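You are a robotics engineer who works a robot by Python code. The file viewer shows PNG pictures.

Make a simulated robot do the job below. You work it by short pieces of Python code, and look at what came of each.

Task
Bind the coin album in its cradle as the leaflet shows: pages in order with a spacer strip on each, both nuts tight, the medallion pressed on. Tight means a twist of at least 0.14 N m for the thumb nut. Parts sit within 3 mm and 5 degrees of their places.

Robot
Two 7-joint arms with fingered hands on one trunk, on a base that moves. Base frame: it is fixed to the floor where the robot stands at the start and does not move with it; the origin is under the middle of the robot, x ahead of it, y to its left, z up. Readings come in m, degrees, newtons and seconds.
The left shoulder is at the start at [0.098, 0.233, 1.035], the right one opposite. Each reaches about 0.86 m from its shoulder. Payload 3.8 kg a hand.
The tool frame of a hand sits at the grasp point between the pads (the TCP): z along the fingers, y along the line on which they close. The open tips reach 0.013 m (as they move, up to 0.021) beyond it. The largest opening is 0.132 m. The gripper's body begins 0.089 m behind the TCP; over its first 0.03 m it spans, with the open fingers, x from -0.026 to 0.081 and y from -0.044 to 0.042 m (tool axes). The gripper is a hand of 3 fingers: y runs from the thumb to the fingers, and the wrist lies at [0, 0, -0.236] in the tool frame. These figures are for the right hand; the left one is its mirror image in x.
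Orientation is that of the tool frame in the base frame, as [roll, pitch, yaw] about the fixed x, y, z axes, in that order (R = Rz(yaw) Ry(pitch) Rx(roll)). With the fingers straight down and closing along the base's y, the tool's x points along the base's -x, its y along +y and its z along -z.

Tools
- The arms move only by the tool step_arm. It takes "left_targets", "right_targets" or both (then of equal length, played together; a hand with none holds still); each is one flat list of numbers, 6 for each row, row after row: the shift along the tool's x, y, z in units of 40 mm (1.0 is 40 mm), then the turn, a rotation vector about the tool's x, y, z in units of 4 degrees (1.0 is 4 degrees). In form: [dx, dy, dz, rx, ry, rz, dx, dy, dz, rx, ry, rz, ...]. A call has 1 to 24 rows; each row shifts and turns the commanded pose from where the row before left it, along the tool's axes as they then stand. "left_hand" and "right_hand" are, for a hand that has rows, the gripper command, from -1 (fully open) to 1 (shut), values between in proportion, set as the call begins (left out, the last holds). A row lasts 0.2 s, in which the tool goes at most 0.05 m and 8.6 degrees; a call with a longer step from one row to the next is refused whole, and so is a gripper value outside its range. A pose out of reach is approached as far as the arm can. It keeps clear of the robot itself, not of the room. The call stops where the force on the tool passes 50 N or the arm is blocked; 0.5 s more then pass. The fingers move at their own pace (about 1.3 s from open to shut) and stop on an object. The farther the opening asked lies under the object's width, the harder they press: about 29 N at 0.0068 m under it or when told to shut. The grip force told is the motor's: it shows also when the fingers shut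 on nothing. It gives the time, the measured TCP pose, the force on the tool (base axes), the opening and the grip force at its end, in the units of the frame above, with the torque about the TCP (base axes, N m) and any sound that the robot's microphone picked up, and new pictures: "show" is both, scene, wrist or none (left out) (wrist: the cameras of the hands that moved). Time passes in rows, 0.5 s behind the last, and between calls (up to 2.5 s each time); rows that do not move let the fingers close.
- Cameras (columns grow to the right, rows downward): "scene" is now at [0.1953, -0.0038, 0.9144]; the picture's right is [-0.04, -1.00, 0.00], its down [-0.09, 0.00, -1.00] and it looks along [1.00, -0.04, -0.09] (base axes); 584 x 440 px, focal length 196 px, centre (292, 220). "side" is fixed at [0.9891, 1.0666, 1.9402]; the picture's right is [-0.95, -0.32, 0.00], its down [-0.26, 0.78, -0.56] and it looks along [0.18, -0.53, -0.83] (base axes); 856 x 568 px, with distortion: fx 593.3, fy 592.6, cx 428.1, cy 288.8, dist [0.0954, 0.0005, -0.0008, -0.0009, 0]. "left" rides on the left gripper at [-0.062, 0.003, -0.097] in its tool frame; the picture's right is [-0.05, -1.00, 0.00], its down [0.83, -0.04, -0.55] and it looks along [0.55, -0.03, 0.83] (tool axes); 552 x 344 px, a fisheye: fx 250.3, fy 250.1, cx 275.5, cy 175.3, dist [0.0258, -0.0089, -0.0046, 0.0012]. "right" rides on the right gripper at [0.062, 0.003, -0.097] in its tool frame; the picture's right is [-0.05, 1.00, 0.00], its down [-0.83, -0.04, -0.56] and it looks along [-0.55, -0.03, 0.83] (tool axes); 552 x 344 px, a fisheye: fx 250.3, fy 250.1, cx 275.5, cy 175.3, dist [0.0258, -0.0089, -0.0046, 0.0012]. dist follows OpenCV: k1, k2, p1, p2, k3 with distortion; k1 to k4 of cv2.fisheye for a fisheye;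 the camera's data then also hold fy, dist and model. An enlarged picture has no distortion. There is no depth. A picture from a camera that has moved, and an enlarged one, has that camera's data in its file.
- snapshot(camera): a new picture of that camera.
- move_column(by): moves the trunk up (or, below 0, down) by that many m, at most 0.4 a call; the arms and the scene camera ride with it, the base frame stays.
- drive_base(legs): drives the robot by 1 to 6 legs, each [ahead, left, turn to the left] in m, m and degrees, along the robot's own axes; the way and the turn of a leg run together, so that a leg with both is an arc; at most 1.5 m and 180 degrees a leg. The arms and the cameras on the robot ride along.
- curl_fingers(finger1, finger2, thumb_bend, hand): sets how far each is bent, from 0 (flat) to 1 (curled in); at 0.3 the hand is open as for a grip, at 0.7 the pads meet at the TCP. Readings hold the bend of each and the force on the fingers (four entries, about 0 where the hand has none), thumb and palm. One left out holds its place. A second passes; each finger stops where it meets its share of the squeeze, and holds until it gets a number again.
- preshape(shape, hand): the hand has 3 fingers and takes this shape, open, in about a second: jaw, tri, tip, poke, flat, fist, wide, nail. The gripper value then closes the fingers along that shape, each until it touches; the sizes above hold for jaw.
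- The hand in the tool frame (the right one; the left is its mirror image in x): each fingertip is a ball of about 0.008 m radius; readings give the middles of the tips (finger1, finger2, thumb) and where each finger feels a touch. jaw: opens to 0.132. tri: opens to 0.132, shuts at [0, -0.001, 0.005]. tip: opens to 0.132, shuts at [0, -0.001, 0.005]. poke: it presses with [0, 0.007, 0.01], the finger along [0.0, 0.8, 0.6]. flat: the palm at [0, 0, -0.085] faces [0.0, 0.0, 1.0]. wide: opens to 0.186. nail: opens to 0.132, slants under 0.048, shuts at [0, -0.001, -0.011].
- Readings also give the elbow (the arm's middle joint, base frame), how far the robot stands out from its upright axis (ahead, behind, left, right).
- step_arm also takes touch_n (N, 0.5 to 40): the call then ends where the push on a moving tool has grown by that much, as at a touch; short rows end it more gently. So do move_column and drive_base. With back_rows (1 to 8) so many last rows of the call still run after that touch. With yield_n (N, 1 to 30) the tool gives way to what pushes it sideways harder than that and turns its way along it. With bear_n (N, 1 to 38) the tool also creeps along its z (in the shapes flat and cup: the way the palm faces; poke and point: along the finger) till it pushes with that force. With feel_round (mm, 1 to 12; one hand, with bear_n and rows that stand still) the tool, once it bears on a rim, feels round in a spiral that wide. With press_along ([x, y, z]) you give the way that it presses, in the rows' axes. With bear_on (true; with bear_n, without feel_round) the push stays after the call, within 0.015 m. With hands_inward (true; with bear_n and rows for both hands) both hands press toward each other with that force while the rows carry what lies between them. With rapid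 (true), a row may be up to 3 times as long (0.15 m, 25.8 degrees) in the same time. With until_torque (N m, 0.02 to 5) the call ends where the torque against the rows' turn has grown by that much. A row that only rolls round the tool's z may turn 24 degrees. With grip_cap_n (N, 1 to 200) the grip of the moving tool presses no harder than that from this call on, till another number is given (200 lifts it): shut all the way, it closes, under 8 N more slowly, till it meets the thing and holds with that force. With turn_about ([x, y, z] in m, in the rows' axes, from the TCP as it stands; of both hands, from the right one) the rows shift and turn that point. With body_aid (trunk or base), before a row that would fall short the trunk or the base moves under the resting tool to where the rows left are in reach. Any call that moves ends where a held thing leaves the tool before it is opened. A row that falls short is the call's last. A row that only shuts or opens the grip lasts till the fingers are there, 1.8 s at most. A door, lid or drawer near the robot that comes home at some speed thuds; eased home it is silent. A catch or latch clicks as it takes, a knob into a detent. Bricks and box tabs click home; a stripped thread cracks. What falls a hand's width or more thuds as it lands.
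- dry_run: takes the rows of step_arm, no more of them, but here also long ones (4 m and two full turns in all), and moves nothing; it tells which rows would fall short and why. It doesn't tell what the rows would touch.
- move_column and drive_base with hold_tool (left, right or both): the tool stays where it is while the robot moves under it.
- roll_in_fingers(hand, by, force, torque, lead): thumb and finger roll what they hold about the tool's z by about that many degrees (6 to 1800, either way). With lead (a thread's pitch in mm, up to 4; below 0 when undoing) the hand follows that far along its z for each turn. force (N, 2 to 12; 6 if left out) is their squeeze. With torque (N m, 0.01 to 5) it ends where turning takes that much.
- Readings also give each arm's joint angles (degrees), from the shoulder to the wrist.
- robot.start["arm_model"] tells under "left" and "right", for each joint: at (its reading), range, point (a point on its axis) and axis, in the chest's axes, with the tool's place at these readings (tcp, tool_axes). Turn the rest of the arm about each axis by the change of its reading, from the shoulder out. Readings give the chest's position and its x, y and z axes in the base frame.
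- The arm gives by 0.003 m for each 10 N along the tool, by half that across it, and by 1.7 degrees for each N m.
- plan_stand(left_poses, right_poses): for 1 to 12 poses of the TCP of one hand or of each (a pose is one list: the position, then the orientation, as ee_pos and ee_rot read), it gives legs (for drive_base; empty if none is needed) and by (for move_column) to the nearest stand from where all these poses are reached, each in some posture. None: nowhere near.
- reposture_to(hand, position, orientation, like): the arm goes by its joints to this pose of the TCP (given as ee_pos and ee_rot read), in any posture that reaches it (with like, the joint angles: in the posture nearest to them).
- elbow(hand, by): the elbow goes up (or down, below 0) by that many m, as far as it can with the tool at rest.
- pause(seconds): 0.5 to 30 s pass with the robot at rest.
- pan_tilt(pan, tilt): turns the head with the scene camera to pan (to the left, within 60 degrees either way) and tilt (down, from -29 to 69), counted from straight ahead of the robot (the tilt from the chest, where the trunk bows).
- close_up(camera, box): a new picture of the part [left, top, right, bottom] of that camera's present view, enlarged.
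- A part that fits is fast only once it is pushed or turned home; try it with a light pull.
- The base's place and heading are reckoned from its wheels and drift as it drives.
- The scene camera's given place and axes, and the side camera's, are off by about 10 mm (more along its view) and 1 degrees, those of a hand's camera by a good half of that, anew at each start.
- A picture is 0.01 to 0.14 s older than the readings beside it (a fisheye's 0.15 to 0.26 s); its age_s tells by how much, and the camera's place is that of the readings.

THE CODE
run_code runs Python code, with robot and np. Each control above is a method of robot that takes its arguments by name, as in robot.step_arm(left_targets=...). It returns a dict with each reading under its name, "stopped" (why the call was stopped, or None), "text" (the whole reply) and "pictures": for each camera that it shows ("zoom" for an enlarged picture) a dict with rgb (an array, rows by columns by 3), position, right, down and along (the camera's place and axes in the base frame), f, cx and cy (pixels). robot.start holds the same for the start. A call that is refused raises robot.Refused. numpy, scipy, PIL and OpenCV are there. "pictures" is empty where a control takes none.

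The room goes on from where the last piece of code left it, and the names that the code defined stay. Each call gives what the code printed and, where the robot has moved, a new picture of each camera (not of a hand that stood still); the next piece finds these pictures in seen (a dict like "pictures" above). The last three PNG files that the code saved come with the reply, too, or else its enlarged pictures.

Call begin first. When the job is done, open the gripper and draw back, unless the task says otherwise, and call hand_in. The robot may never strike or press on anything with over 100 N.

Request:
begin()

```text
The code runs in /workdir/runs/start0.
clock: 0.0
left_ee_pos: [0.4848, 0.1658, 1.0504]
left_ee_rot: [-180.0, 0.0, -179.9]
left_contact_force: [0.3, -0.1, 0.0]
left_wrist_torque: [-0.01, -0.01, -0.02]
left_width: 0.1322
left_finger_force: 0.1
left_shape: jaw
left_bend: [0.3, 0.3, 0.3]
left_finger forces: [0.0, 0.0, 0.0, 0.1, 0.1, 0.1]
left_fingertips: [[-0.0118, 0.0741, 0.0056], [0.013, 0.0737, 0.0047], [0.0002, -0.0745, 0.0048]]
left_joint angles: [133.3, 65.6, -60.2, 93.9, -67.6, 115.2, -23.9]
left_elbow: [0.3527, 0.3942, 1.1512]
right_ee_pos: [0.407, -0.1673, 1.0756]
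right_ee_rot: [-180.0, 0.0, 180.0]
right_contact_force: [0.4, 0.3, -0.2]
right_wrist_torque: [0.01, 0.0, 0.0]
right_width: 0.132
right_finger_force: 0.1
right_shape: jaw
right_bend: [0.3, 0.3, 0.3]
right_finger forces: [0.1, 0.0, 0.0, 0.0, 0.0, 0.1]
right_fingertips: [[0.0127, 0.0741, 0.0054], [-0.0116, 0.0736, 0.0057], [0.0004, -0.075, 0.0041]]
right_joint angles: [138.5, 71.2, -58.1, 106.4, 124.0, -115.2, -12.4]
right_elbow: [0.3252, -0.4181, 1.168]
trunk travel left (down, up): [-0.325, 0.157]
robot x, y, heading: [-0.0002, -0.0006, 0.0]
stands out: [0.573, 0.283, 0.469, 0.489]
chest position: [0.0506, 0.0008, 1.0257]
chest axes: [[0.8578, 0.0, -0.514], [0.0, 1.0, 0.0], [0.514, 0.0, 0.8578]]
head pan, tilt: [-2.0, 5.0]
at 0 s; pictures: scene, right, left, side
```

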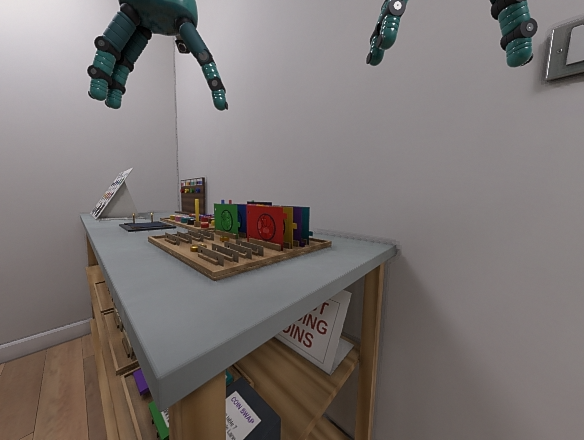

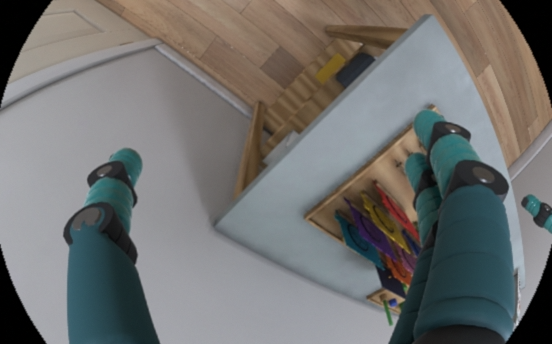

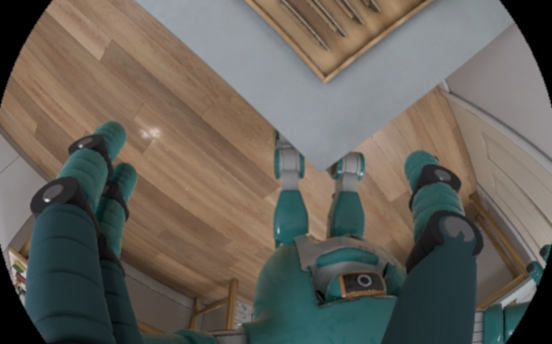

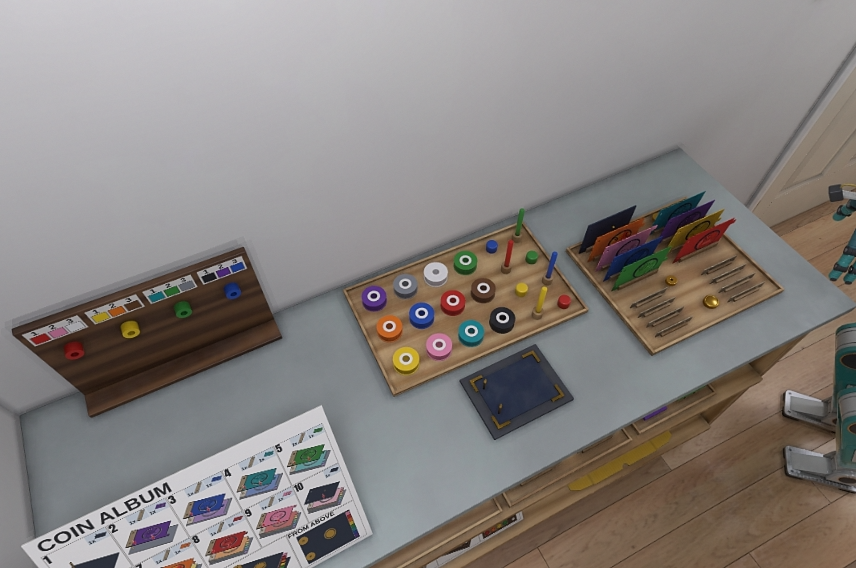

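```python
from PIL import Image
import os
print(os.getcwd())
print(robot.start.keys())
print(robot.start['arm_model'])
def save(p,name):
    Image.fromarray(p['rgb']).save(name)
r=robot.close_up(camera='side',box=[20,400,380,568]); save(r['pictures']['zoom'],'a.png')
print({k:v for k,v in r['pictures']['zoom'].items() if k!='rgb'}, r['pictures']['zoom']['rgb'].shape)
r=robot.close_up(camera='side',box=[560,180,790,360]); save(r['pictures']['zoom'],'b.png')
r=robot.close_up(camera='side',box=[450,335,590,445]); save(r['pictures']['zoom'],'c.png')
print(r['text'])
```

```text
/workdir/runs/start0
dict_keys(['stopped', 'text', 'clock', 'left_ee_pos', 'left_ee_rot', 'left_contact_force', 'left_wrist_torque', 'left_width', 'left_finger_force', 'left_shape', 'left_bend', 'left_finger forces', 'left_fingertips', 'left_joint angles', 'left_elbow', 'right_ee_pos', 'right_ee_rot', 'right_contact_force', 'right_wrist_torque', 'right_width', 'right_finger_force', 'right_shape', 'right_bend', 'right_finger forces', 'right_fingertips', 'right_joint angles', 'right_elbow', 'trunk travel left (down, up)', 'robot x, y, heading', 'stands out', 'chest position', 'chest axes', 'head pan, tilt', 'pictures', 'arm_model'])
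{'left': {'at': [133.33, 65.56, -60.19, 93.92, -67.56, 115.16, -23.89], 'range': [[-66.0, 170.0], [-23.0, 147.0], [-147.0, 147.0], [2.0, 144.0], [-164.0, 164.0], [-115.0, 115.0], [-172.0, 172.0]], 'point': [[0.02, 0.1739, 0.0], [0.0348, 0.2327, 0.0329], [0.0816, 0.2888, 0.0963], [0.1945, 0.3962, 0.2622], [0.2183, 0.333, 0.3356], [0.238, 0.1656, 0.4477], [0.2662, 0.1656, 0.4005]], 'axis': [[0.0, -0.9553, -0.2955], [-0.6862, -0.215, 0.6949], [-0.4832, -0.5794, -0.6564], [0.8657, -0.2044, -0.4569], [-0.0973, 0.8268, -0.5541], [0.7843, 0.4064, 0.4688], [-0.5132, 0.0005, 0.8582]], 'slides': [False, False, False, False, False, False, False], 'tcp': [0.3593, 0.1655, 0.2449], 'tool_axes': [[-0.8582, -0.0016, -0.5132], [-0.0011, 1.0, -0.0012], [0.5132, -0.0005, -0.8582]]}, 'right': {'at': [138.45, 71.2, -58.1, 106.38, 124.0, -115.17, -12.35], 'range': [[-66.0, 170.0], [-23.0, 147.0], [-147.0, 147.0], [2.0, 144.0], [-164.0, 164.0], [-115.0, 115.0], [-172.0, 172.0]], 'point': [[0.02, -0.1739, 0.0], [0.0335, -0.2324, 0.0341], [0.0712, -0.2946, 0.0978], [0.1609, -0.418, 0.2667], [0.1675, -0.346, 0.3353], [0.157, -0.1672, 0.4295], [0.1852, -0.1672, 0.3823]], 'axis': [[0.0, -0.9553, 0.2955], [0.7484, -0.196, -0.6336], [0.3897, -0.6431, 0.6592], [-0.919, -0.2248, 0.324], [-0.0522, 0.8837, 0.4651], [0.8379, -0.2147, 0.5018], [0.5139, 0.0007, -0.8578]], 'slides': [False, False, False, False, False, False, False], 'tcp': [0.2784, -0.167, 0.2267], 'tool_axes': [[-0.8578, 0.0008, -0.5139], [0.0003, 1.0, 0.001], [0.5139, 0.0007, -0.8578]]}}
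{'position': array([0.9891, 1.0666, 1.9402]), 'right': array([-0.9474, -0.32  ,  0.    ]), 'down': array([-0.2646,  0.7833, -0.5626]), 'along': array([ 0.18  , -0.533 , -0.8268]), 'f': 1480.0, 'cx': 973.2, 'cy': -141.8, 'age_s': 0.108} (569, 856, 3)
5.19 times; it has an f, cx and cy of its own
at 0 s; pictures: a.png, b.png, c.png
```

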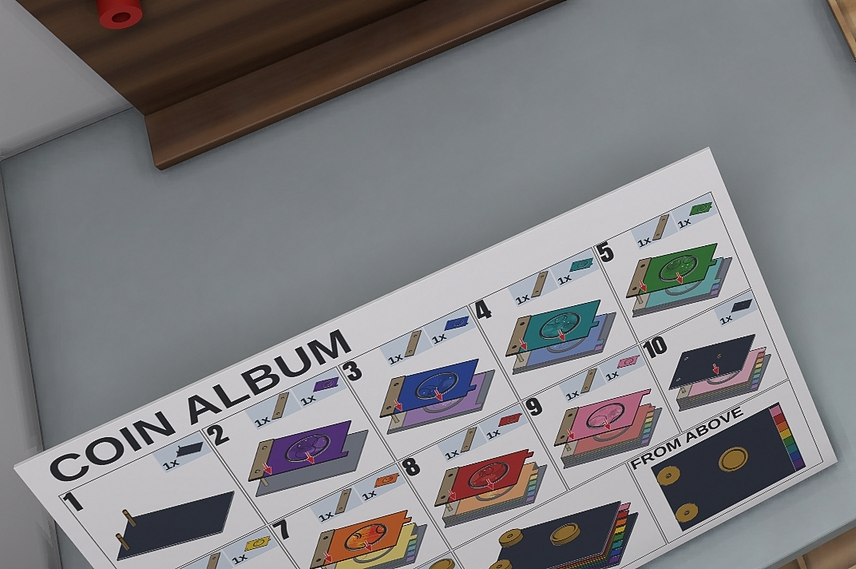

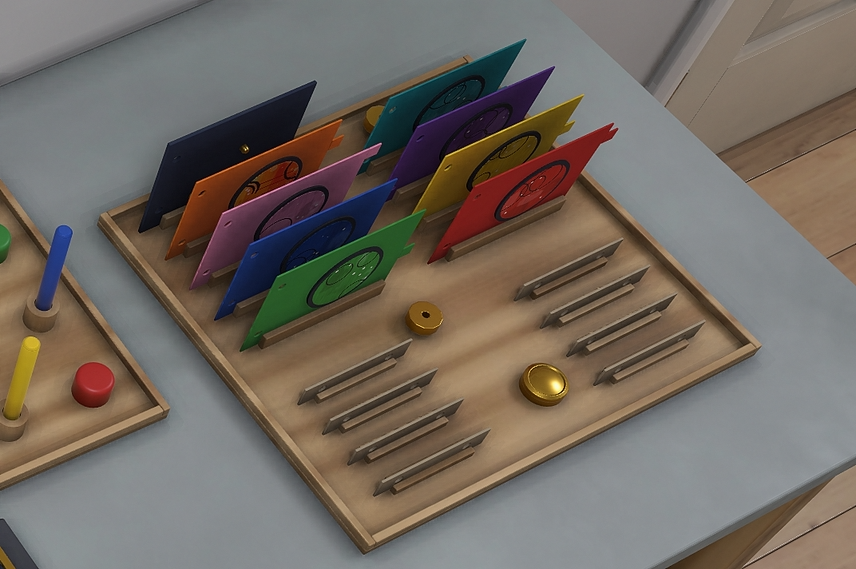

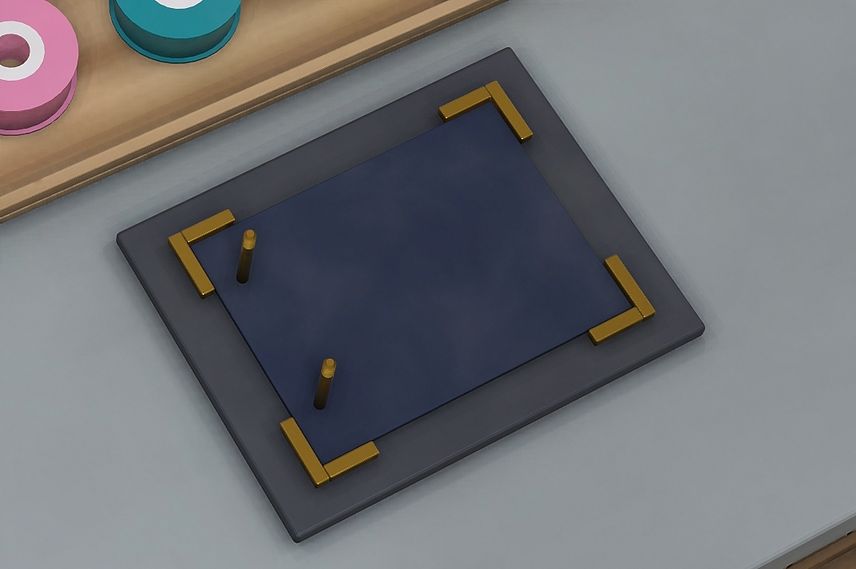

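```python
import cv2
from scipy.spatial.transform import Rotation as Rot
np.set_printoptions(precision=4,suppress=True,linewidth=150)
S=robot.start['pictures']
for k,p in S.items(): print(k,{a:b for a,b in p.items() if a!='rgb'})
def ray(p,u,v):
    f=p['f']; fy=p.get('fy',f); K=np.array([[f,0,p['cx']],[0,fy,p['cy']],[0,0,1.]])
    pt=np.array([[[u,v]]],float)
    d=p.get('dist',None)
    if d is None: x,y=(u-p['cx'])/f,(v-p['cy'])/fy
    elif len(d)==4: x,y=cv2.fisheye.undistortPoints(pt,K,np.array(d,float))[0,0]
    else: x,y=cv2.undistortPoints(pt,K,np.array(d,float))[0,0]
    r=np.array(p['right'])*x+np.array(p['down'])*y+np.array(p['along'])
    return np.array(p['position'],float), r/np.linalg.norm(r)
def onz(p,u,v,z):
    o,d=ray(p,u,v); return o+d*(z-o[2])/d[2]
def tri(*obs):
    A=np.zeros((3,3));b=np.zeros(3);rs=[ray(*o) for o in obs]
    for o,d in rs:
        M=np.eye(3)-np.outer(d,d);A+=M;b+=M@o
    x=np.linalg.solve(A,b)
    return x,[round(float(np.linalg.norm(np.cross(x-o,d))),4) for o,d in rs]
def proj(p,X):
    X=np.atleast_2d(np.array(X,float))-np.array(p['position'])
    c=np.stack([X@np.array(p['right']),X@np.array(p['down']),X@np.array(p['along'])],1)
    f=p['f']; fy=p.get('fy',f); K=np.array([[f,0,p['cx']],[0,fy,p['cy']],[0,0,1.]])
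    d=p.get('dist',None)
    if d is None: return np.stack([f*c[:,0]/c[:,2]+p['cx'],fy*c[:,1]/c[:,2]+p['cy']],1)
    if len(d)==4: return cv2.fisheye.projectPoints(c[None],np.zeros(3),np.zeros(3),K,np.array(d,float))[0][0]
    return cv2.projectPoints(c,np.zeros(3),np.zeros(3),K,np.array(d,float))[0][:,0]
print('tray corner',tri((S['side'],782,291),(S['scene'],215,274),(S['left'],325,79)))
print('table corner back',tri((S['side'],680,148),(S['scene'],399,247),(S['right'],215,227)))
print('table corner front',tri((S['scene'],161,380),(S['left'],322,168),(S['right'],430,15)))
print('tray corner front left',tri((S['side'],652,352),(S['scene'],149,238)))
```

```text
scene {'position': array([ 0.1953, -0.0038,  0.9144]), 'right': array([-0.0356, -0.9994,  0.    ]), 'down': array([-0.087 ,  0.0031, -0.9962]), 'along': array([ 0.9956, -0.0355, -0.0871]), 'f': 196.1, 'cx': 292.0, 'cy': 220.0, 'age_s': 0.045}
right {'position': array([ 0.3432, -0.1651,  1.1746]), 'right': array([0.0522, 0.9986, 0.0006]), 'down': array([ 0.8304, -0.0438,  0.5553]), 'along': array([ 0.5547, -0.0284, -0.8316]), 'f': 250.3, 'cx': 275.5, 'cy': 175.3, 'fy': 250.1, 'dist': array([ 0.0258, -0.0089, -0.0046,  0.0012]), 'model': 'fisheye', 'age_s': 0.215}
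left {'position': array([0.5472, 0.1684, 1.1489]), 'right': array([ 0.0534, -0.9986,  0.0006]), 'down': array([-0.8304, -0.0441,  0.5555]), 'along': array([-0.5547, -0.0301, -0.8316]), 'f': 250.3, 'cx': 275.5, 'cy': 175.3, 'fy': 250.1, 'dist': array([ 0.0258, -0.0089, -0.0046,  0.0012]), 'model': 'fisheye', 'age_s': 0.238}
side {'position': array([0.9891, 1.0666, 1.9402]), 'right': array([-0.9474, -0.32  ,  0.    ]), 'down': array([-0.2646,  0.7833, -0.5626]), 'along': array([ 0.18  , -0.533 , -0.8268]), 'f': 593.3, 'cx': 428.1, 'cy': 288.8, 'fy': 592.6, 'dist': array([ 0.0954,  0.0005, -0.0008, -0.0009,  0.    ]), 'model': 'radial', 'age_s': 0.108}
tray corner (array([0.4835, 0.0972, 0.8111]), [0.0049, 0.0039, 0.0014])
table corner back (array([ 0.7356, -0.3267,  0.7898]), [0.006, 0.0022, 0.0064])
table corner front (array([0.3179, 0.0785, 0.7931]), [0.0038, 0.0096, 0.0104])
tray corner front left (array([0.7324, 0.3554, 0.8231]), [0.0073, 0.0073])
at 0 s; pictures: none, as the robot has not moved
```

```python
s=S['side']; zt=0.795
for n,(u,v) in dict(back_r=(680,148),back_l=(20,414),front1=(856,316),front2=(372,568),cr1=(460,380),cr2=(537,345),cr3=(573,399),cr4=(495,438),tr1=(566,250),tr2=(667,199),tr3=(783,292),tr4=(652,354),o1=(345,290),o2=(525,224),o3=(587,312),o4=(395,393),leaf=(372,535)).items():
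    print(n,onz(s,u,v,zt))
r=robot.close_up(camera='scene',box=[70,150,350,300]); save(r['pictures']['zoom'],'a.png')
```

```text
back_r [ 0.7381 -0.329   0.795 ]
back_l [1.901  0.8667 0.795 ]
front1 [0.3353 0.0994 0.795 ]
front2 [1.1423 0.9173 0.795 ]
cr1 [1.1001 0.5275 0.795 ]
cr2 [0.9652 0.3931 0.795 ]
cr3 [0.868  0.4931 0.795 ]
cr4 [0.9981 0.6252 0.795 ]
tr1 [0.9574 0.113  0.795 ]
tr2 [ 0.7487 -0.1301  0.795 ]
tr3 [0.4767 0.0807 0.795 ]
tr4 [0.729  0.3352 0.795 ]
o1 [1.4205 0.3934 0.795 ]
o2 [1.0708 0.0637 0.795 ]
o3 [0.8778 0.2736 0.795 ]
o4 [1.2196 0.599  0.795 ]
leaf [1.1623 0.8683 0.795 ]
at 0 s; pictures: a.png
```

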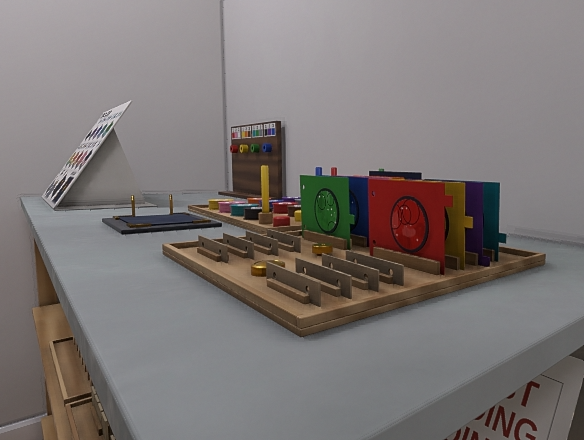

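```python
import time
r=robot.pan_tilt(pan=60,tilt=20); save(r['pictures']['scene'],'a.png'); print(r['text'])
```

```text
clock: 1.4
left_ee_pos: [0.4848, 0.1658, 1.0504]
left_ee_rot: [-180.0, 0.0, -179.9]
left_contact_force: [-0.4, 0.0, 0.4]
left_wrist_torque: [-0.02, -0.01, 0.01]
left_width: 0.1322
left_finger_force: 0.0
left_shape: jaw
left_bend: [0.3, 0.3, 0.3]
left_finger forces: [0.1, 0.1, 0.1, 0.1, 0.1, 0.0]
left_fingertips: [[-0.0118, 0.0741, 0.0056], [0.013, 0.0737, 0.0047], [0.0002, -0.0745, 0.0048]]
left_joint angles: [133.3, 65.6, -60.2, 93.9, -67.6, 115.2, -23.9]
left_elbow: [0.3527, 0.3942, 1.1512]
right_ee_pos: [0.407, -0.1673, 1.0756]
right_ee_rot: [-180.0, 0.0, 180.0]
right_contact_force: [0.7, -0.7, 0.9]
right_wrist_torque: [0.0, 0.0, 0.03]
right_width: 0.132
right_finger_force: 0.0
right_shape: jaw
right_bend: [0.3, 0.3, 0.3]
right_finger forces: [0.0, 0.0, 0.1, 0.0, 0.0, 0.0]
right_fingertips: [[0.0127, 0.0741, 0.0054], [-0.0116, 0.0736, 0.0057], [0.0004, -0.075, 0.0041]]
right_joint angles: [138.5, 71.2, -58.1, 106.4, 124.0, -115.2, -12.3]
right_elbow: [0.3252, -0.4181, 1.168]
trunk travel left (down, up): [-0.325, 0.157]
robot x, y, heading: [-0.0002, -0.0006, 0.0]
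stands out: [0.573, 0.283, 0.469, 0.489]
chest position: [0.0506, 0.0008, 1.0257]
chest axes: [[0.8578, 0.0, -0.5141], [0.0, 1.0, 0.0], [0.5141, 0.0, 0.8578]]
head pan, tilt: [34.4, 19.9]
cut short: leg 1
at 1 s; pictures: scene, side, a.png
```

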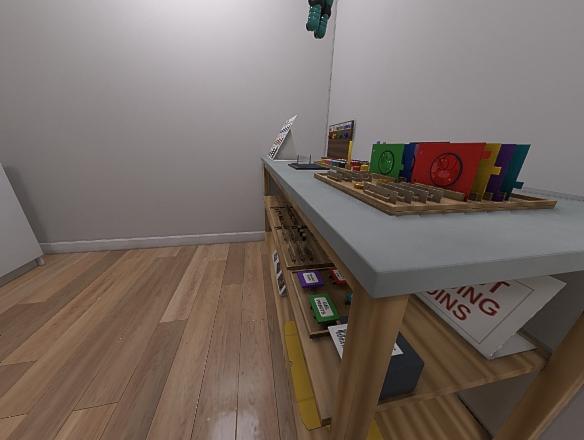

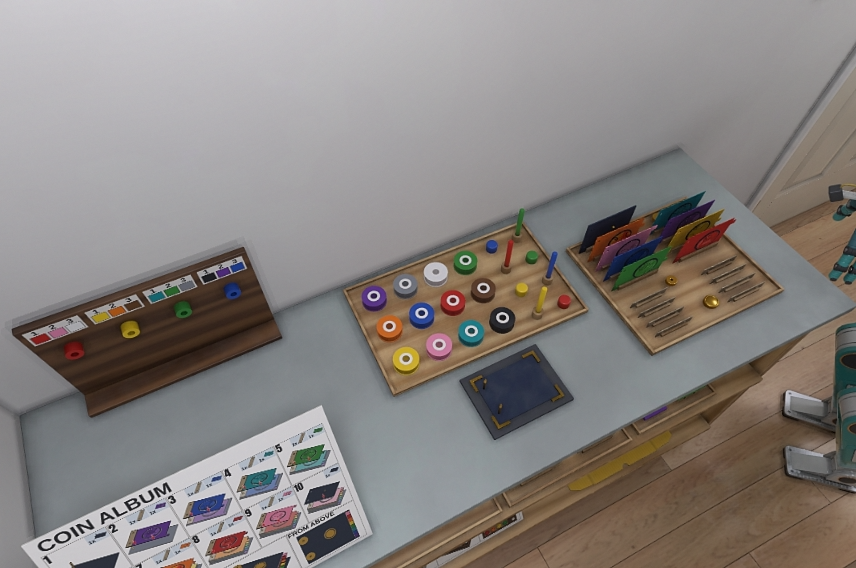

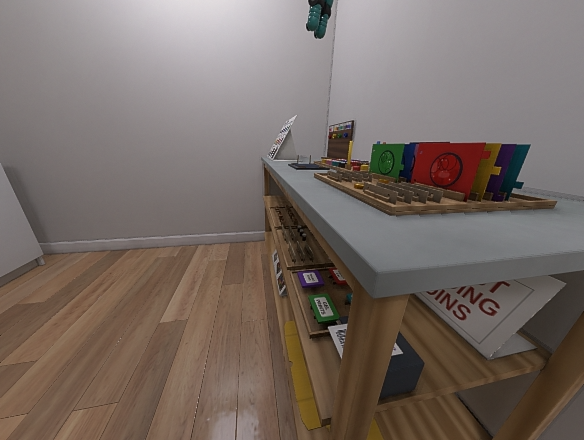

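```python
def brief(r,h=None):
    out=[f"t={r.get('clock')} stopped={r.get('stopped')}"]
    for s in (['left','right'] if h is None else [h]):
        out.append(f"{s}: p={np.array(r[s+'_ee_pos'])} r={r[s+'_ee_rot']} F={r[s+'_contact_force']} T={r[s+'_wrist_torque']} w={r[s+'_width']} g={r[s+'_finger_force']} q={r[s+'_joint angles']}")
    print('\n'.join(out))
    for l in r['text'].split('\n'):
        k=l.split(':')[0]
        if not (k.startswith('left_') or k.startswith('right_') or k in('clock','trunk travel left (down, up)','robot x, y, heading','stands out','chest position','chest axes','head pan, tilt')): print('  >',l)
r=robot.pan_tilt(pan=0,tilt=20)
r=robot.move_column(by=0.15); print(r['text'])
r=robot.drive_base(legs=[[-0.134,0.262,0],[0,0,-45]]); print(r['text'])
```

```text
clock: 5.2
left_ee_pos: [0.4877, 0.164, 1.1984]
left_ee_rot: [-180.0, -0.1, -179.9]
left_contact_force: [-0.1, -0.4, -1.1]
left_wrist_torque: [0.02, -0.03, 0.01]
left_width: 0.1322
left_finger_force: 0.0
left_shape: jaw
left_bend: [0.3, 0.3, 0.3]
left_finger forces: [0.0, 0.0, 0.0, 0.1, 0.0, 0.1]
left_fingertips: [[-0.0118, 0.0741, 0.0056], [0.013, 0.0737, 0.0047], [0.0002, -0.0745, 0.0048]]
left_joint angles: [108.8, 53.3, -59.0, 78.6, -75.8, 114.5, -35.4]
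left_elbow: [0.3082, 0.3664, 1.3039]
right_ee_pos: [0.4079, -0.1679, 1.2243]
right_ee_rot: [179.9, -0.2, -180.0]
right_contact_force: [0.7, -0.1, -0.6]
right_wrist_torque: [0.0, 0.0, -0.01]
right_width: 0.132
right_finger_force: 0.1
right_shape: jaw
right_bend: [0.3, 0.3, 0.3]
right_finger forces: [0.0, 0.0, 0.1, 0.0, 0.0, 0.1]
right_fingertips: [[0.0127, 0.0741, 0.0054], [-0.0116, 0.0736, 0.0057], [0.0004, -0.075, 0.0041]]
right_joint angles: [111.5, 61.3, -56.8, 94.9, 115.2, -114.9, -22.9]
right_elbow: [0.2795, -0.4022, 1.323]
trunk travel left (down, up): [-0.475, 0.007]
robot x, y, heading: [-0.0001, -0.0006, 0.0]
stands out: [0.575, 0.28, 0.44, 0.473]
chest position: [-0.0098, -0.0006, 1.1789]
chest axes: [[0.9875, 0.0, -0.1574], [0.0, 1.0, 0.0], [0.1574, 0.0, 0.9875]]
head pan, tilt: [0.0, 19.9]
clock: 10.0
left_ee_pos: [0.3241, 0.0336, 1.2005]
left_ee_rot: [180.0, 0.0, 135.2]
left_contact_force: [-0.4, -0.8, 0.3]
left_wrist_torque: [-0.02, 0.0, -0.04]
left_width: 0.1322
left_finger_force: 0.0
left_shape: jaw
left_bend: [0.3, 0.3, 0.3]
left_finger forces: [0.0, 0.0, 0.1, 0.0, 0.0, 0.0]
left_fingertips: [[-0.0118, 0.0741, 0.0056], [0.013, 0.0737, 0.0047], [0.0002, -0.0745, 0.0048]]
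left_joint angles: [109.0, 53.4, -59.0, 78.7, -75.8, 114.7, -35.3]
left_elbow: [0.3407, 0.303, 1.3054]
right_ee_pos: [0.0343, -0.1467, 1.226]
right_ee_rot: [179.8, 0.2, 135.2]
right_contact_force: [-0.1, -0.4, 0.1]
right_wrist_torque: [0.03, 0.0, -0.02]
right_width: 0.132
right_finger_force: 0.1
right_shape: jaw
right_bend: [0.3, 0.3, 0.3]
right_finger forces: [0.1, 0.0, 0.1, 0.0, 0.0, 0.1]
right_fingertips: [[0.0127, 0.0741, 0.0054], [-0.0116, 0.0736, 0.0057], [0.0004, -0.075, 0.0041]]
right_joint angles: [111.7, 61.3, -56.7, 94.9, 115.2, -115.0, -22.8]
right_elbow: [-0.2215, -0.2246, 1.3239]
trunk travel left (down, up): [-0.475, 0.007]
robot x, y, heading: [-0.1341, 0.2615, -44.8]
stands out: [0.572, 0.28, 0.44, 0.473]
chest position: [-0.1436, 0.2664, 1.1786]
chest axes: [[0.7007, -0.6962, -0.1557], [0.7048, 0.7094, 0.0003], [0.1103, -0.11, 0.9878]]
head pan, tilt: [0.0, 19.9]
at 10 s; pictures: scene, right, left, side
```

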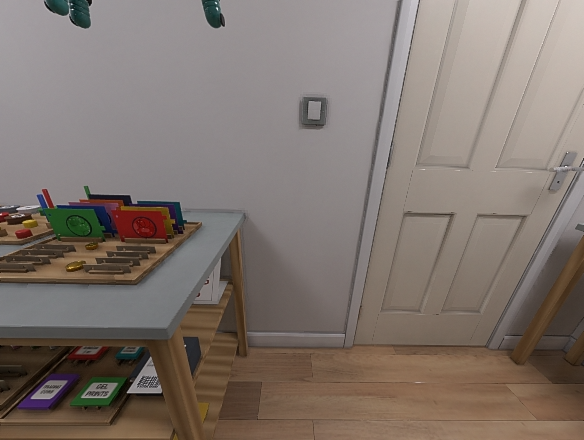

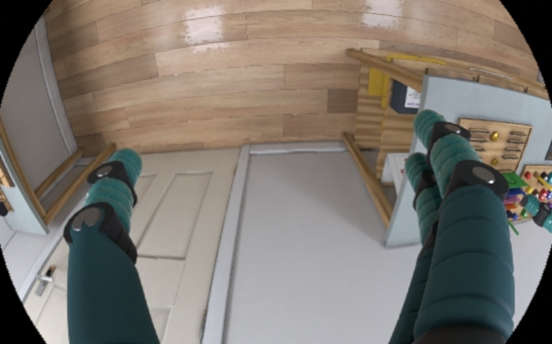

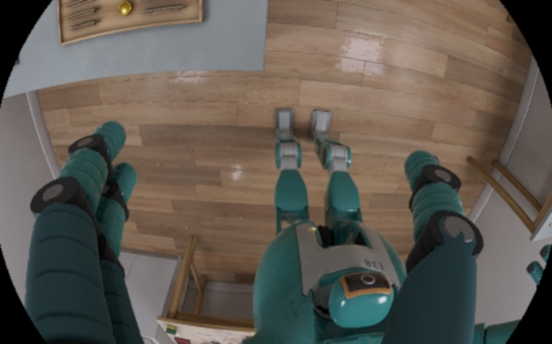

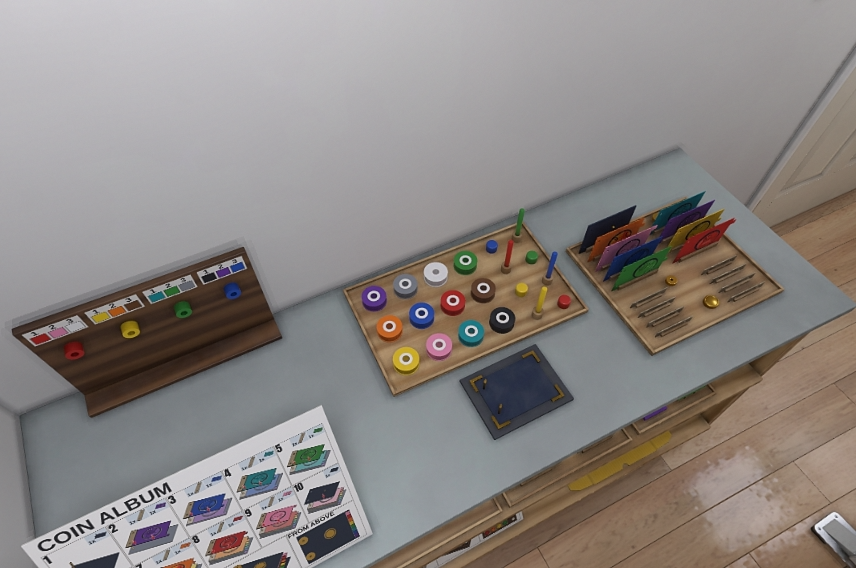

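```python
r=robot.drive_base(legs=[[0,1.2,0]]); brief(r); print(r['robot x, y, heading'])
r=robot.pan_tilt(pan=30,tilt=20); brief(r)
```

```text
t=20.5 stopped=None
left: p=[1.1553 0.8911 1.2008] r=[-179.9, 0.1, 136.0] F=[-0.7, 1.0, -0.7] T=[0.0, -0.02, -0.02] w=0.1322 g=0.0 q=[109.0, 53.5, -58.9, 78.8, -75.8, 114.6, -35.3]
right: p=[0.8677 0.7067 1.2269] r=[179.9, 0.1, 135.9] F=[-0.6, 0.1, 0.5] T=[-0.03, 0.05, -0.01] w=0.132 g=0.0 q=[111.7, 61.3, -56.7, 94.8, 115.2, -115.0, -22.8]
[0.6923, 1.111, -44.1]
t=21.9 stopped=None
left: p=[1.1549 0.8907 1.2008] r=[180.0, 0.1, 136.0] F=[-0.4, 0.7, -0.5] T=[0.0, -0.03, 0.0] w=0.1322 g=0.1 q=[109.0, 53.5, -58.9, 78.8, -75.8, 114.6, -35.3]
right: p=[0.8673 0.7063 1.2269] r=[179.9, 0.1, 135.9] F=[-0.1, 0.0, 0.2] T=[0.01, 0.01, -0.01] w=0.132 g=0.1 q=[111.7, 61.3, -56.7, 94.8, 115.2, -115.0, -22.8]
at 22 s; pictures: scene, right, left, side
```

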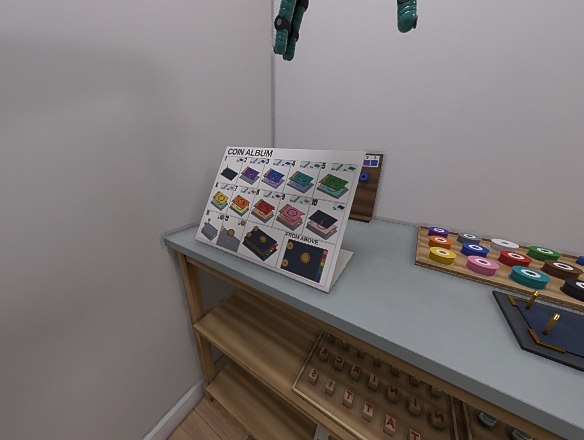

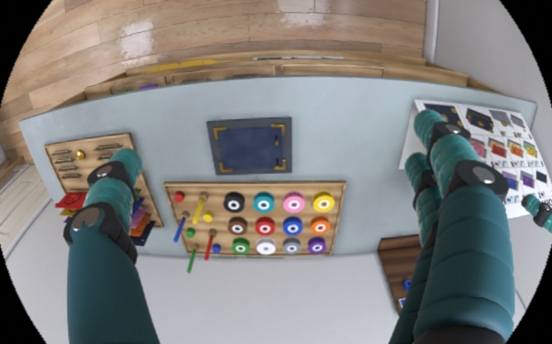

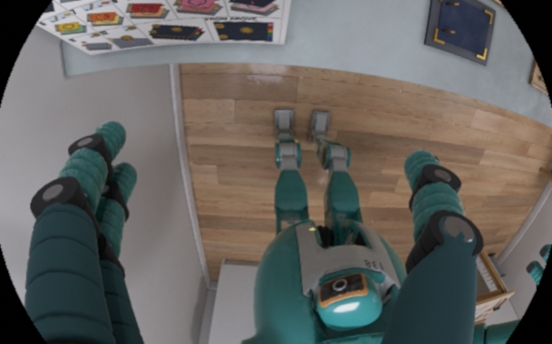

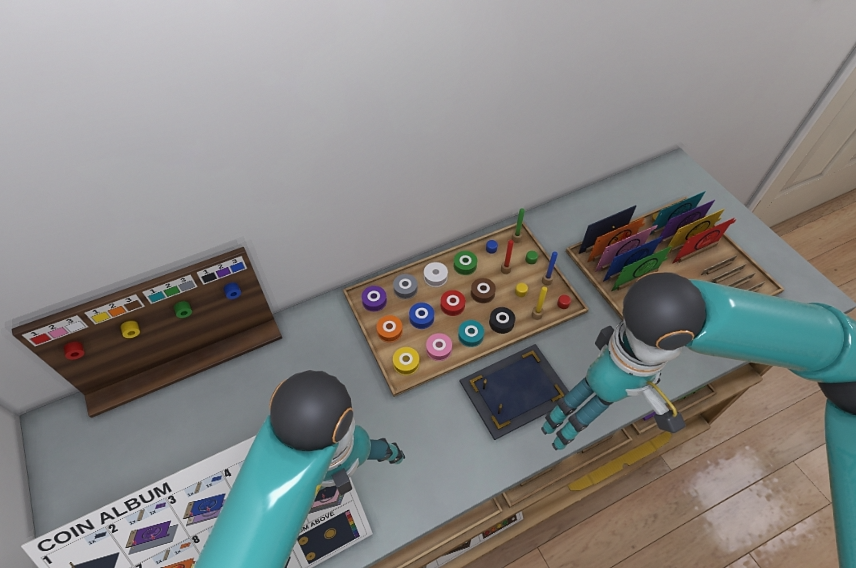

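```python
r=robot.close_up(camera='scene',box=[190,140,375,295]); save(r['pictures']['zoom'],'a.png')
r=robot.close_up(camera='scene',box=[192,195,290,270]); save(r['pictures']['zoom'],'b.png')
r=robot.close_up(camera='scene',box=[240,205,345,290]); save(r['pictures']['zoom'],'c.png')
```

```text
at 22 s; pictures: a.png, b.png, c.png
```

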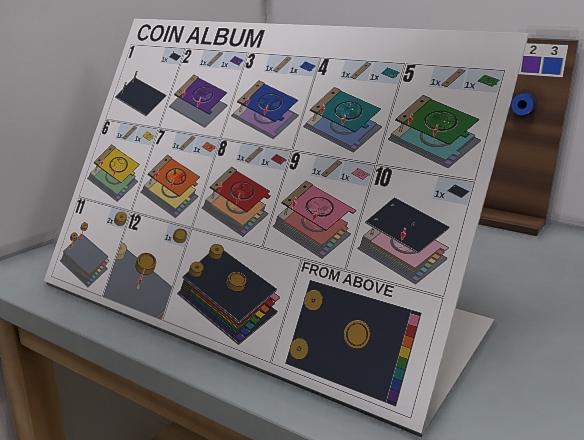

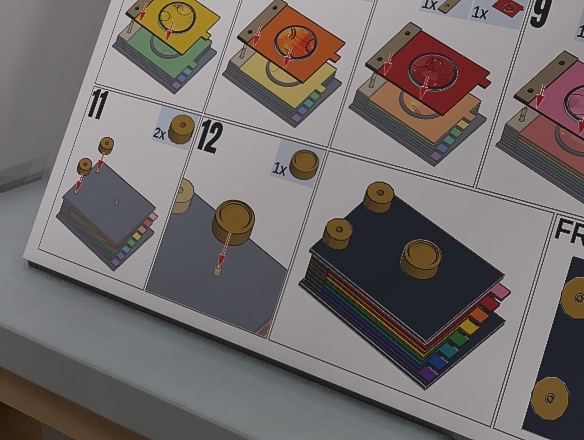

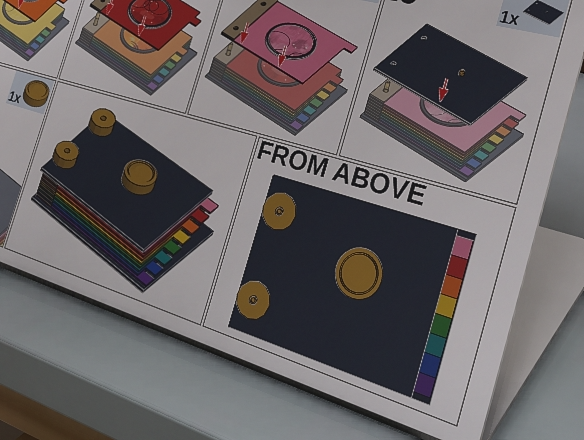

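```python
r=robot.pan_tilt(pan=0,tilt=30)
r=robot.drive_base(legs=[[0.0,-0.43,-0.5],[0.12,0,0]]); brief(r); print(r['robot x, y, heading'])
```

```text
t=28.9 stopped=None
left: p=[0.9378 0.4955 1.2016] r=[-180.0, 0.2, 135.1] F=[0.0, -0.2, 0.6] T=[-0.05, 0.0, 0.01] w=0.1322 g=0.0 q=[109.0, 53.5, -58.9, 78.8, -75.8, 114.6, -35.3]
right: p=[0.6479 0.3179 1.2268] r=[179.9, 0.2, 134.9] F=[-0.7, -0.3, -0.1] T=[0.01, -0.02, 0.0] w=0.132 g=0.1 q=[111.7, 61.3, -56.7, 94.8, 115.2, -115.0, -22.8]
[0.4756, 0.7256, -44.9]
at 29 s; pictures: scene, right, left, side
```

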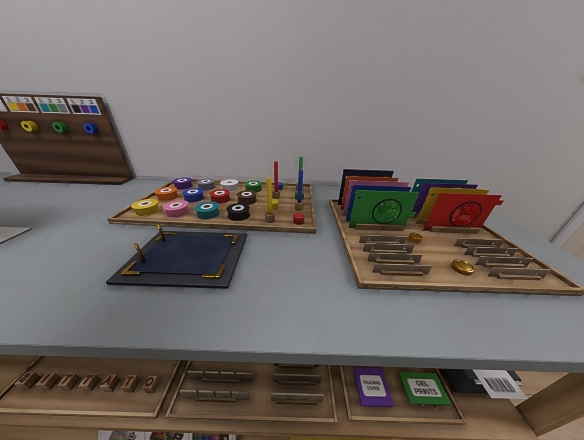

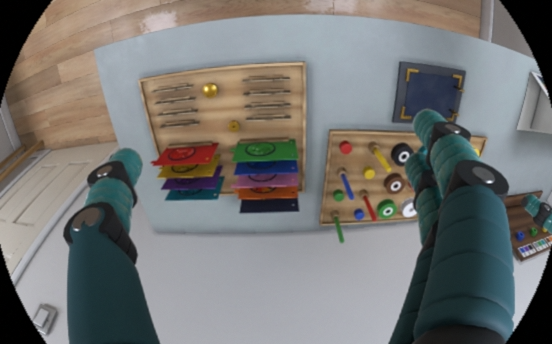

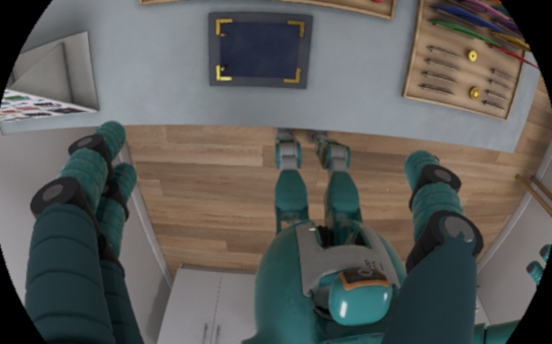

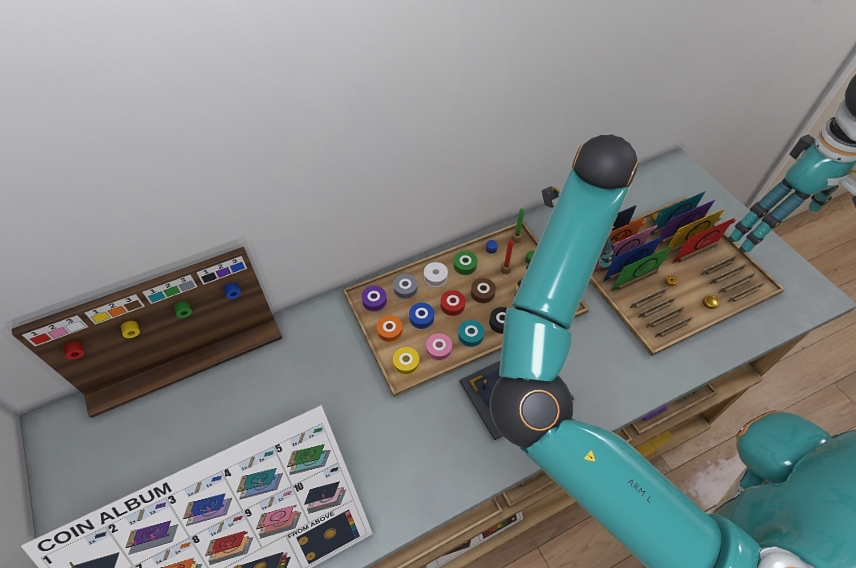

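```python
lib = r'''
import numpy as np, cv2, time
from PIL import Image, ImageDraw
from scipy.spatial.transform import Rotation as Rot, Slerp
from scipy.optimize import least_squares
O=np.array([0.325,0.085,0.]); RT=Rot.from_euler('z',-45,degrees=True).as_matrix()
def toT(p): return (np.array(p,float)-O)@RT
def toB(p): return np.array(p,float)@RT.T+O
def Rz(a): return Rot.from_euler('z',a,degrees=True).as_matrix()
def Ry(a): return Rot.from_euler('y',a,degrees=True).as_matrix()
def Rx(a): return Rot.from_euler('x',a,degrees=True).as_matrix()
def unit(a): a=np.array(a,float); return a/np.linalg.norm(a)
def frame(z,y):
    z=unit(z); y=np.array(y,float); y=unit(y-z*(y@z)); return np.stack([np.cross(y,z),y,z],1)
ST={}
def upd(r):
    ST['r']=r; return r
def pose(h,r=None):
    r=r or ST['r']
    return toT(r[h+'_ee_pos']), RT.T@Rot.from_euler('xyz',r[h+'_ee_rot'],degrees=True).as_matrix()
def force(h,r=None):
    r=r or ST['r']; return np.array(r[h+'_contact_force'])@RT
def picT(p):
    q=dict(p); q['position']=toT(p['position'])
    for k in('right','down','along'): q[k]=np.array(p[k])@RT
    return q
def rows_between(p0,R0,p1,R1,step=0.03,ang=6.,nmin=1):
    rv=Rot.from_matrix(R0.T@R1).as_rotvec()
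    n=max(nmin,int(np.ceil(np.linalg.norm(p1-p0)/step-1e-9)),int(np.ceil(np.degrees(np.linalg.norm(rv))/ang-1e-9)))
    rows=[];R=R0
    for i in range(n):
        rows.append(list(R.T@(p1-p0)/n/0.04)+list(np.degrees(rv)/n/4)); R=R@Rot.from_rotvec(rv/n).as_matrix()
    return rows
def flat(rows): return [float(x) for r in rows for x in r]
def st(h,r=None,extra=True):
    r=r or ST['r']; p,R=pose(h,r)
    print(f"{h}: p={p} z={np.round(R[:,2],3)} y={np.round(R[:,1],3)} F={np.round(force(h,r),1)} w={r[h+'_width']} g={r[h+'_finger_force']} q={r[h+'_joint angles']} stop={r['stopped']}")
    if extra:
        for l in r['text'].split('\n'):
            k=l.split(':')[0]
            if not (k.startswith('left_') or k.startswith('right_') or k in('clock','trunk travel left (down, up)','robot x, y, heading','stands out','chest position','chest axes','head pan, tilt')): print('  >',l)
def path(h,wps,step=0.03,ang=6.,grip=None,**kw):
    p0,R0=pose(h); rows=[]
    for p1,R1 in wps:
        p1=p0 if p1 is None else np.array(p1,float); R1=R0 if R1 is None else R1
        rows+=rows_between(p0,R0,p1,R1,step,ang); p0,R0=p1,R1
    for i in range(0,len(rows),24):
        a={h+'_targets':flat(rows[i:i+24])}
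        if grip is not None and i==0: a[h+'_hand']=float(grip)
        r=upd(robot.step_arm(**a,**kw))
        if r['stopped']: break
    return r
def goto(h,p=None,R=None,**kw): return path(h,[(p,R)],**kw)
def dry(h,wps):
    p0,R0=pose(h); rows=[]
    for p1,R1 in wps:
        p1=p0 if p1 is None else np.array(p1,float); R1=R0 if R1 is None else R1
        rows+=rows_between(p0,R0,p1,R1,10,170); p0,R0=p1,R1
    return robot.dry_run(**{h+'_targets':flat(rows)})
def grip(h,g,n=1,**kw): return upd(robot.step_arm(**{h+'_targets':[0.]*6*n,h+'_hand':float(g)},**kw))
def save(p,name): Image.fromarray(p['rgb']).save(name)
def zoom(cam,box,name=None):
    p=picT(robot.close_up(camera=cam,box=[int(b) for b in box])['pictures']['zoom'])
    if name: save(p,name)
    return p
def snap(cam,name=None):
    p=picT(robot.snapshot(camera=cam)['pictures'][cam])
    if name: save(p,name)
    return p
def basepose(p,R): return [float(x) for x in toB(p)],[float(x) for x in Rot.from_matrix(RT@R).as_euler('xyz',degrees=True)]
AM=robot.start['arm_model']
def fk_chest(h,q):
    m=AM[h]; R=np.eye(3); t=np.zeros(3); pts=[]
    for i in range(7):
        a=np.array(m['axis'][i]); a=a/np.linalg.norm(a); c=np.array(m['point'][i])
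        pts.append(R@c+t)
        Ri=Rot.from_rotvec(a*np.radians(q[i]-m['at'][i])).as_matrix()
        t=t+R@(c-Ri@c); R=R@Ri
    return R@np.array(m['tcp'])+t, R@np.array(m['tool_axes']).T, np.array(pts)
def chest(r=None):
    r=r or ST['r']; return toT(r['chest position']), RT.T@np.array(r['chest axes']).T
def fk(h,q,ch=None):
    c,C=ch or chest(); p,R,pts=fk_chest(h,q); return C@p+c, C@R, pts@C.T+c
'''
open('lib.py','w').write(lib); exec(lib)
upd(r)
for h in('left','right'):
    st(h); p,R,pts=fk(h,r[h+'_joint angles']); print(p,R,pts,sep='\n'); print(pose(h)[1])
print(chest())
z1=zoom('scene',[330,150,584,300],'a.png'); z2=zoom('scene',[100,190,260,300],'b.png'); z3=zoom('right',[130,55,320,225],'c.png')
```

```text
left: p=[0.143  0.7236 1.2016] z=[ 0.003  0.    -1.   ] y=[-0.002  1.    -0.   ] F=[ 0.1 -0.1  0.6] w=0.1322 g=0.0 q=[109.0, 53.5, -58.9, 78.8, -75.8, 114.6, -35.3] stop=None
[0.1426 0.7235 1.2014]
[[-0.9999 -0.0002  0.0038]
 [-0.0003  1.0001 -0.0008]
 [-0.0039 -0.0007 -0.9999]]
[[-0.3341  0.7324  1.1755]
 [-0.311   0.7933  1.1981]
 [-0.2318  0.8406  1.2272]
 [-0.0359  0.9254  1.3064]
 [ 0.0356  0.8738  1.353 ]
 [ 0.1417  0.7237  1.4377]
 [ 0.1419  0.7236  1.3827]]
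[[-1.     -0.0017  0.0035]
 [-0.0017  1.      0.    ]
 [-0.0035 -0.     -1.    ]]
right: p=[0.0636 0.393  1.2268] z=[ 0.003  0.002 -1.   ] y=[0.002 1.    0.002] F=[-0.3 -0.7 -0.1] w=0.132 g=0.1 q=[111.7, 61.3, -56.7, 94.8, 115.2, -115.0, -22.8] stop=None
[0.0639 0.3912 1.2274]
[[-0.9999  0.0022  0.0038]
 [ 0.0022  1.0001  0.0026]
 [-0.0038  0.0027 -0.9999]]
[[-0.3344  0.3845  1.1755]
 [-0.3116  0.3237  1.199 ]
 [-0.241   0.267   1.2328]
 [-0.0641  0.1578  1.3255]
 [-0.0081  0.2218  1.3775]
 [ 0.0631  0.3905  1.4637]
 [ 0.0632  0.3906  1.4087]]
[[-1.      0.0017  0.0035]
 [ 0.0017  1.      0.0017]
 [-0.0035  0.0017 -1.    ]]
(array([-0.354 ,  0.5585,  1.1786]), array([[ 0.9879,  0.0008,  0.1549],
       [-0.0008,  1.0001, -0.0001],
       [-0.1549,  0.    ,  0.9879]]))
at 29 s; pictures: a.png, b.png, c.png
```

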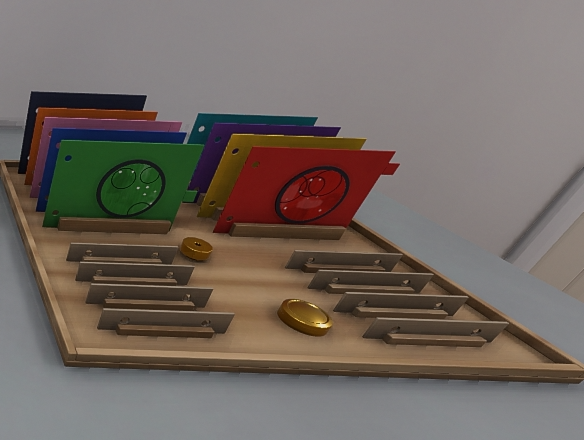

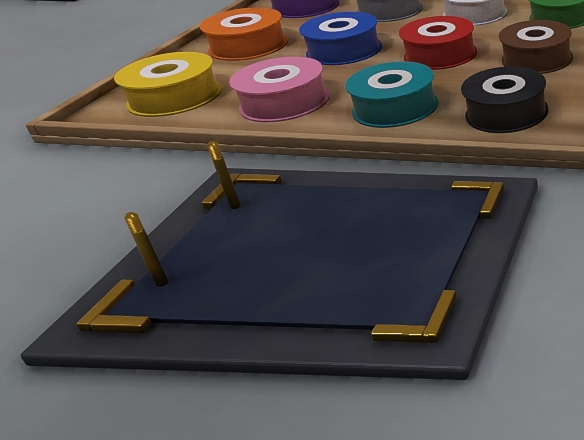

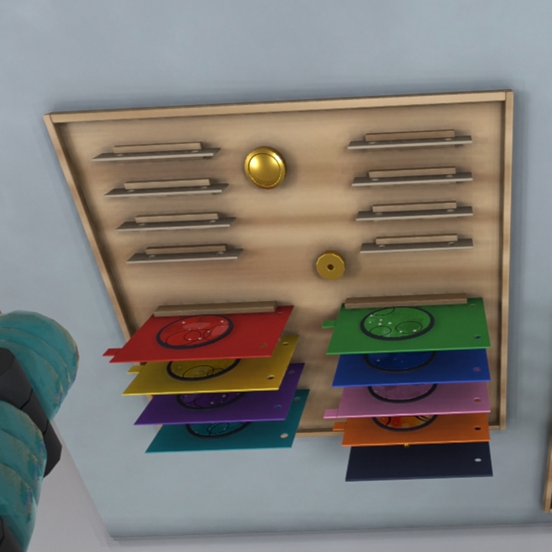

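```python
DOWN=frame([0,0,-1],[0,1,0])
r=goto('right',[0.0,0.50,1.03],DOWN); st('right')
r=upd(robot.pan_tilt(pan=0,tilt=0))
def handbox(h,cam,half=0.1,off=(0,0,-0.05)):
    s=snap(cam); p,R=pose(h); c=p+R@np.array(off); uv=proj(s,c)[0]; d=(c-s['position'])@s['along']; k=s['f']*half/d
    return [uv[0]-k*1.33,uv[1]-k,uv[0]+k*1.33,uv[1]+k]
r=grip('right',0.85); st('right'); print(r['right_fingertips'],r['right_bend'])
b=handbox('right','scene'); print(b); za=zoom('scene',b,'a.png')
r=upd(robot.preshape(shape='tip',hand='right')); r=grip('right',0.85); st('right'); print(r['right_fingertips'],r['right_bend'])
zb=zoom('scene',b,'b.png')
r=upd(robot.preshape(shape='nail',hand='right')); r=grip('right',0.85); st('right'); print(r['right_fingertips'],r['right_bend'])
zc=zoom('scene',b,'c.png')
```

```text
right: p=[0.0001 0.4987 1.0297] z=[ 0.002 -0.    -1.   ] y=[0.002 1.    0.   ] F=[-0.1 -0.4  0.3] w=0.132 g=0.1 q=[103.6, 50.2, -72.9, 119.9, 103.4, -87.9, 2.0] stop=None
  > right joints allow a turn about the tool's z of: [220.0, -170.0]
right: p=[0.0004 0.4987 1.0298] z=[ 0.002  0.002 -1.   ] y=[0.002 1.    0.002] F=[1.1 0.8 0.7] w=0.0088 g=0.1 q=[103.6, 50.3, -72.9, 119.9, 103.4, -87.8, 1.9] stop=None
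  > right joints allow a turn about the tool's z of: [220.0, -170.0]
[[0.0118, 0.0105, 0.0047], [-0.0114, 0.0096, 0.0047], [0.0004, -0.0125, 0.0025]] [0.69, 0.69, 0.67]
[np.float64(180.87954620771853), np.float64(110.10064281636187), np.float64(585.1600428858885), np.float64(414.07094107062494)]
Traceback (most recent call last):
  File "code10", line 9, in <module>
    b=handbox('right','scene'); print(b); za=zoom('scene',b,'a.png')
                                             ~~~~^^^^^^^^^^^^^^^^^^^
Refused: 585 is not a number from 0 to 584
at 35 s; pictures: scene, right, side
```

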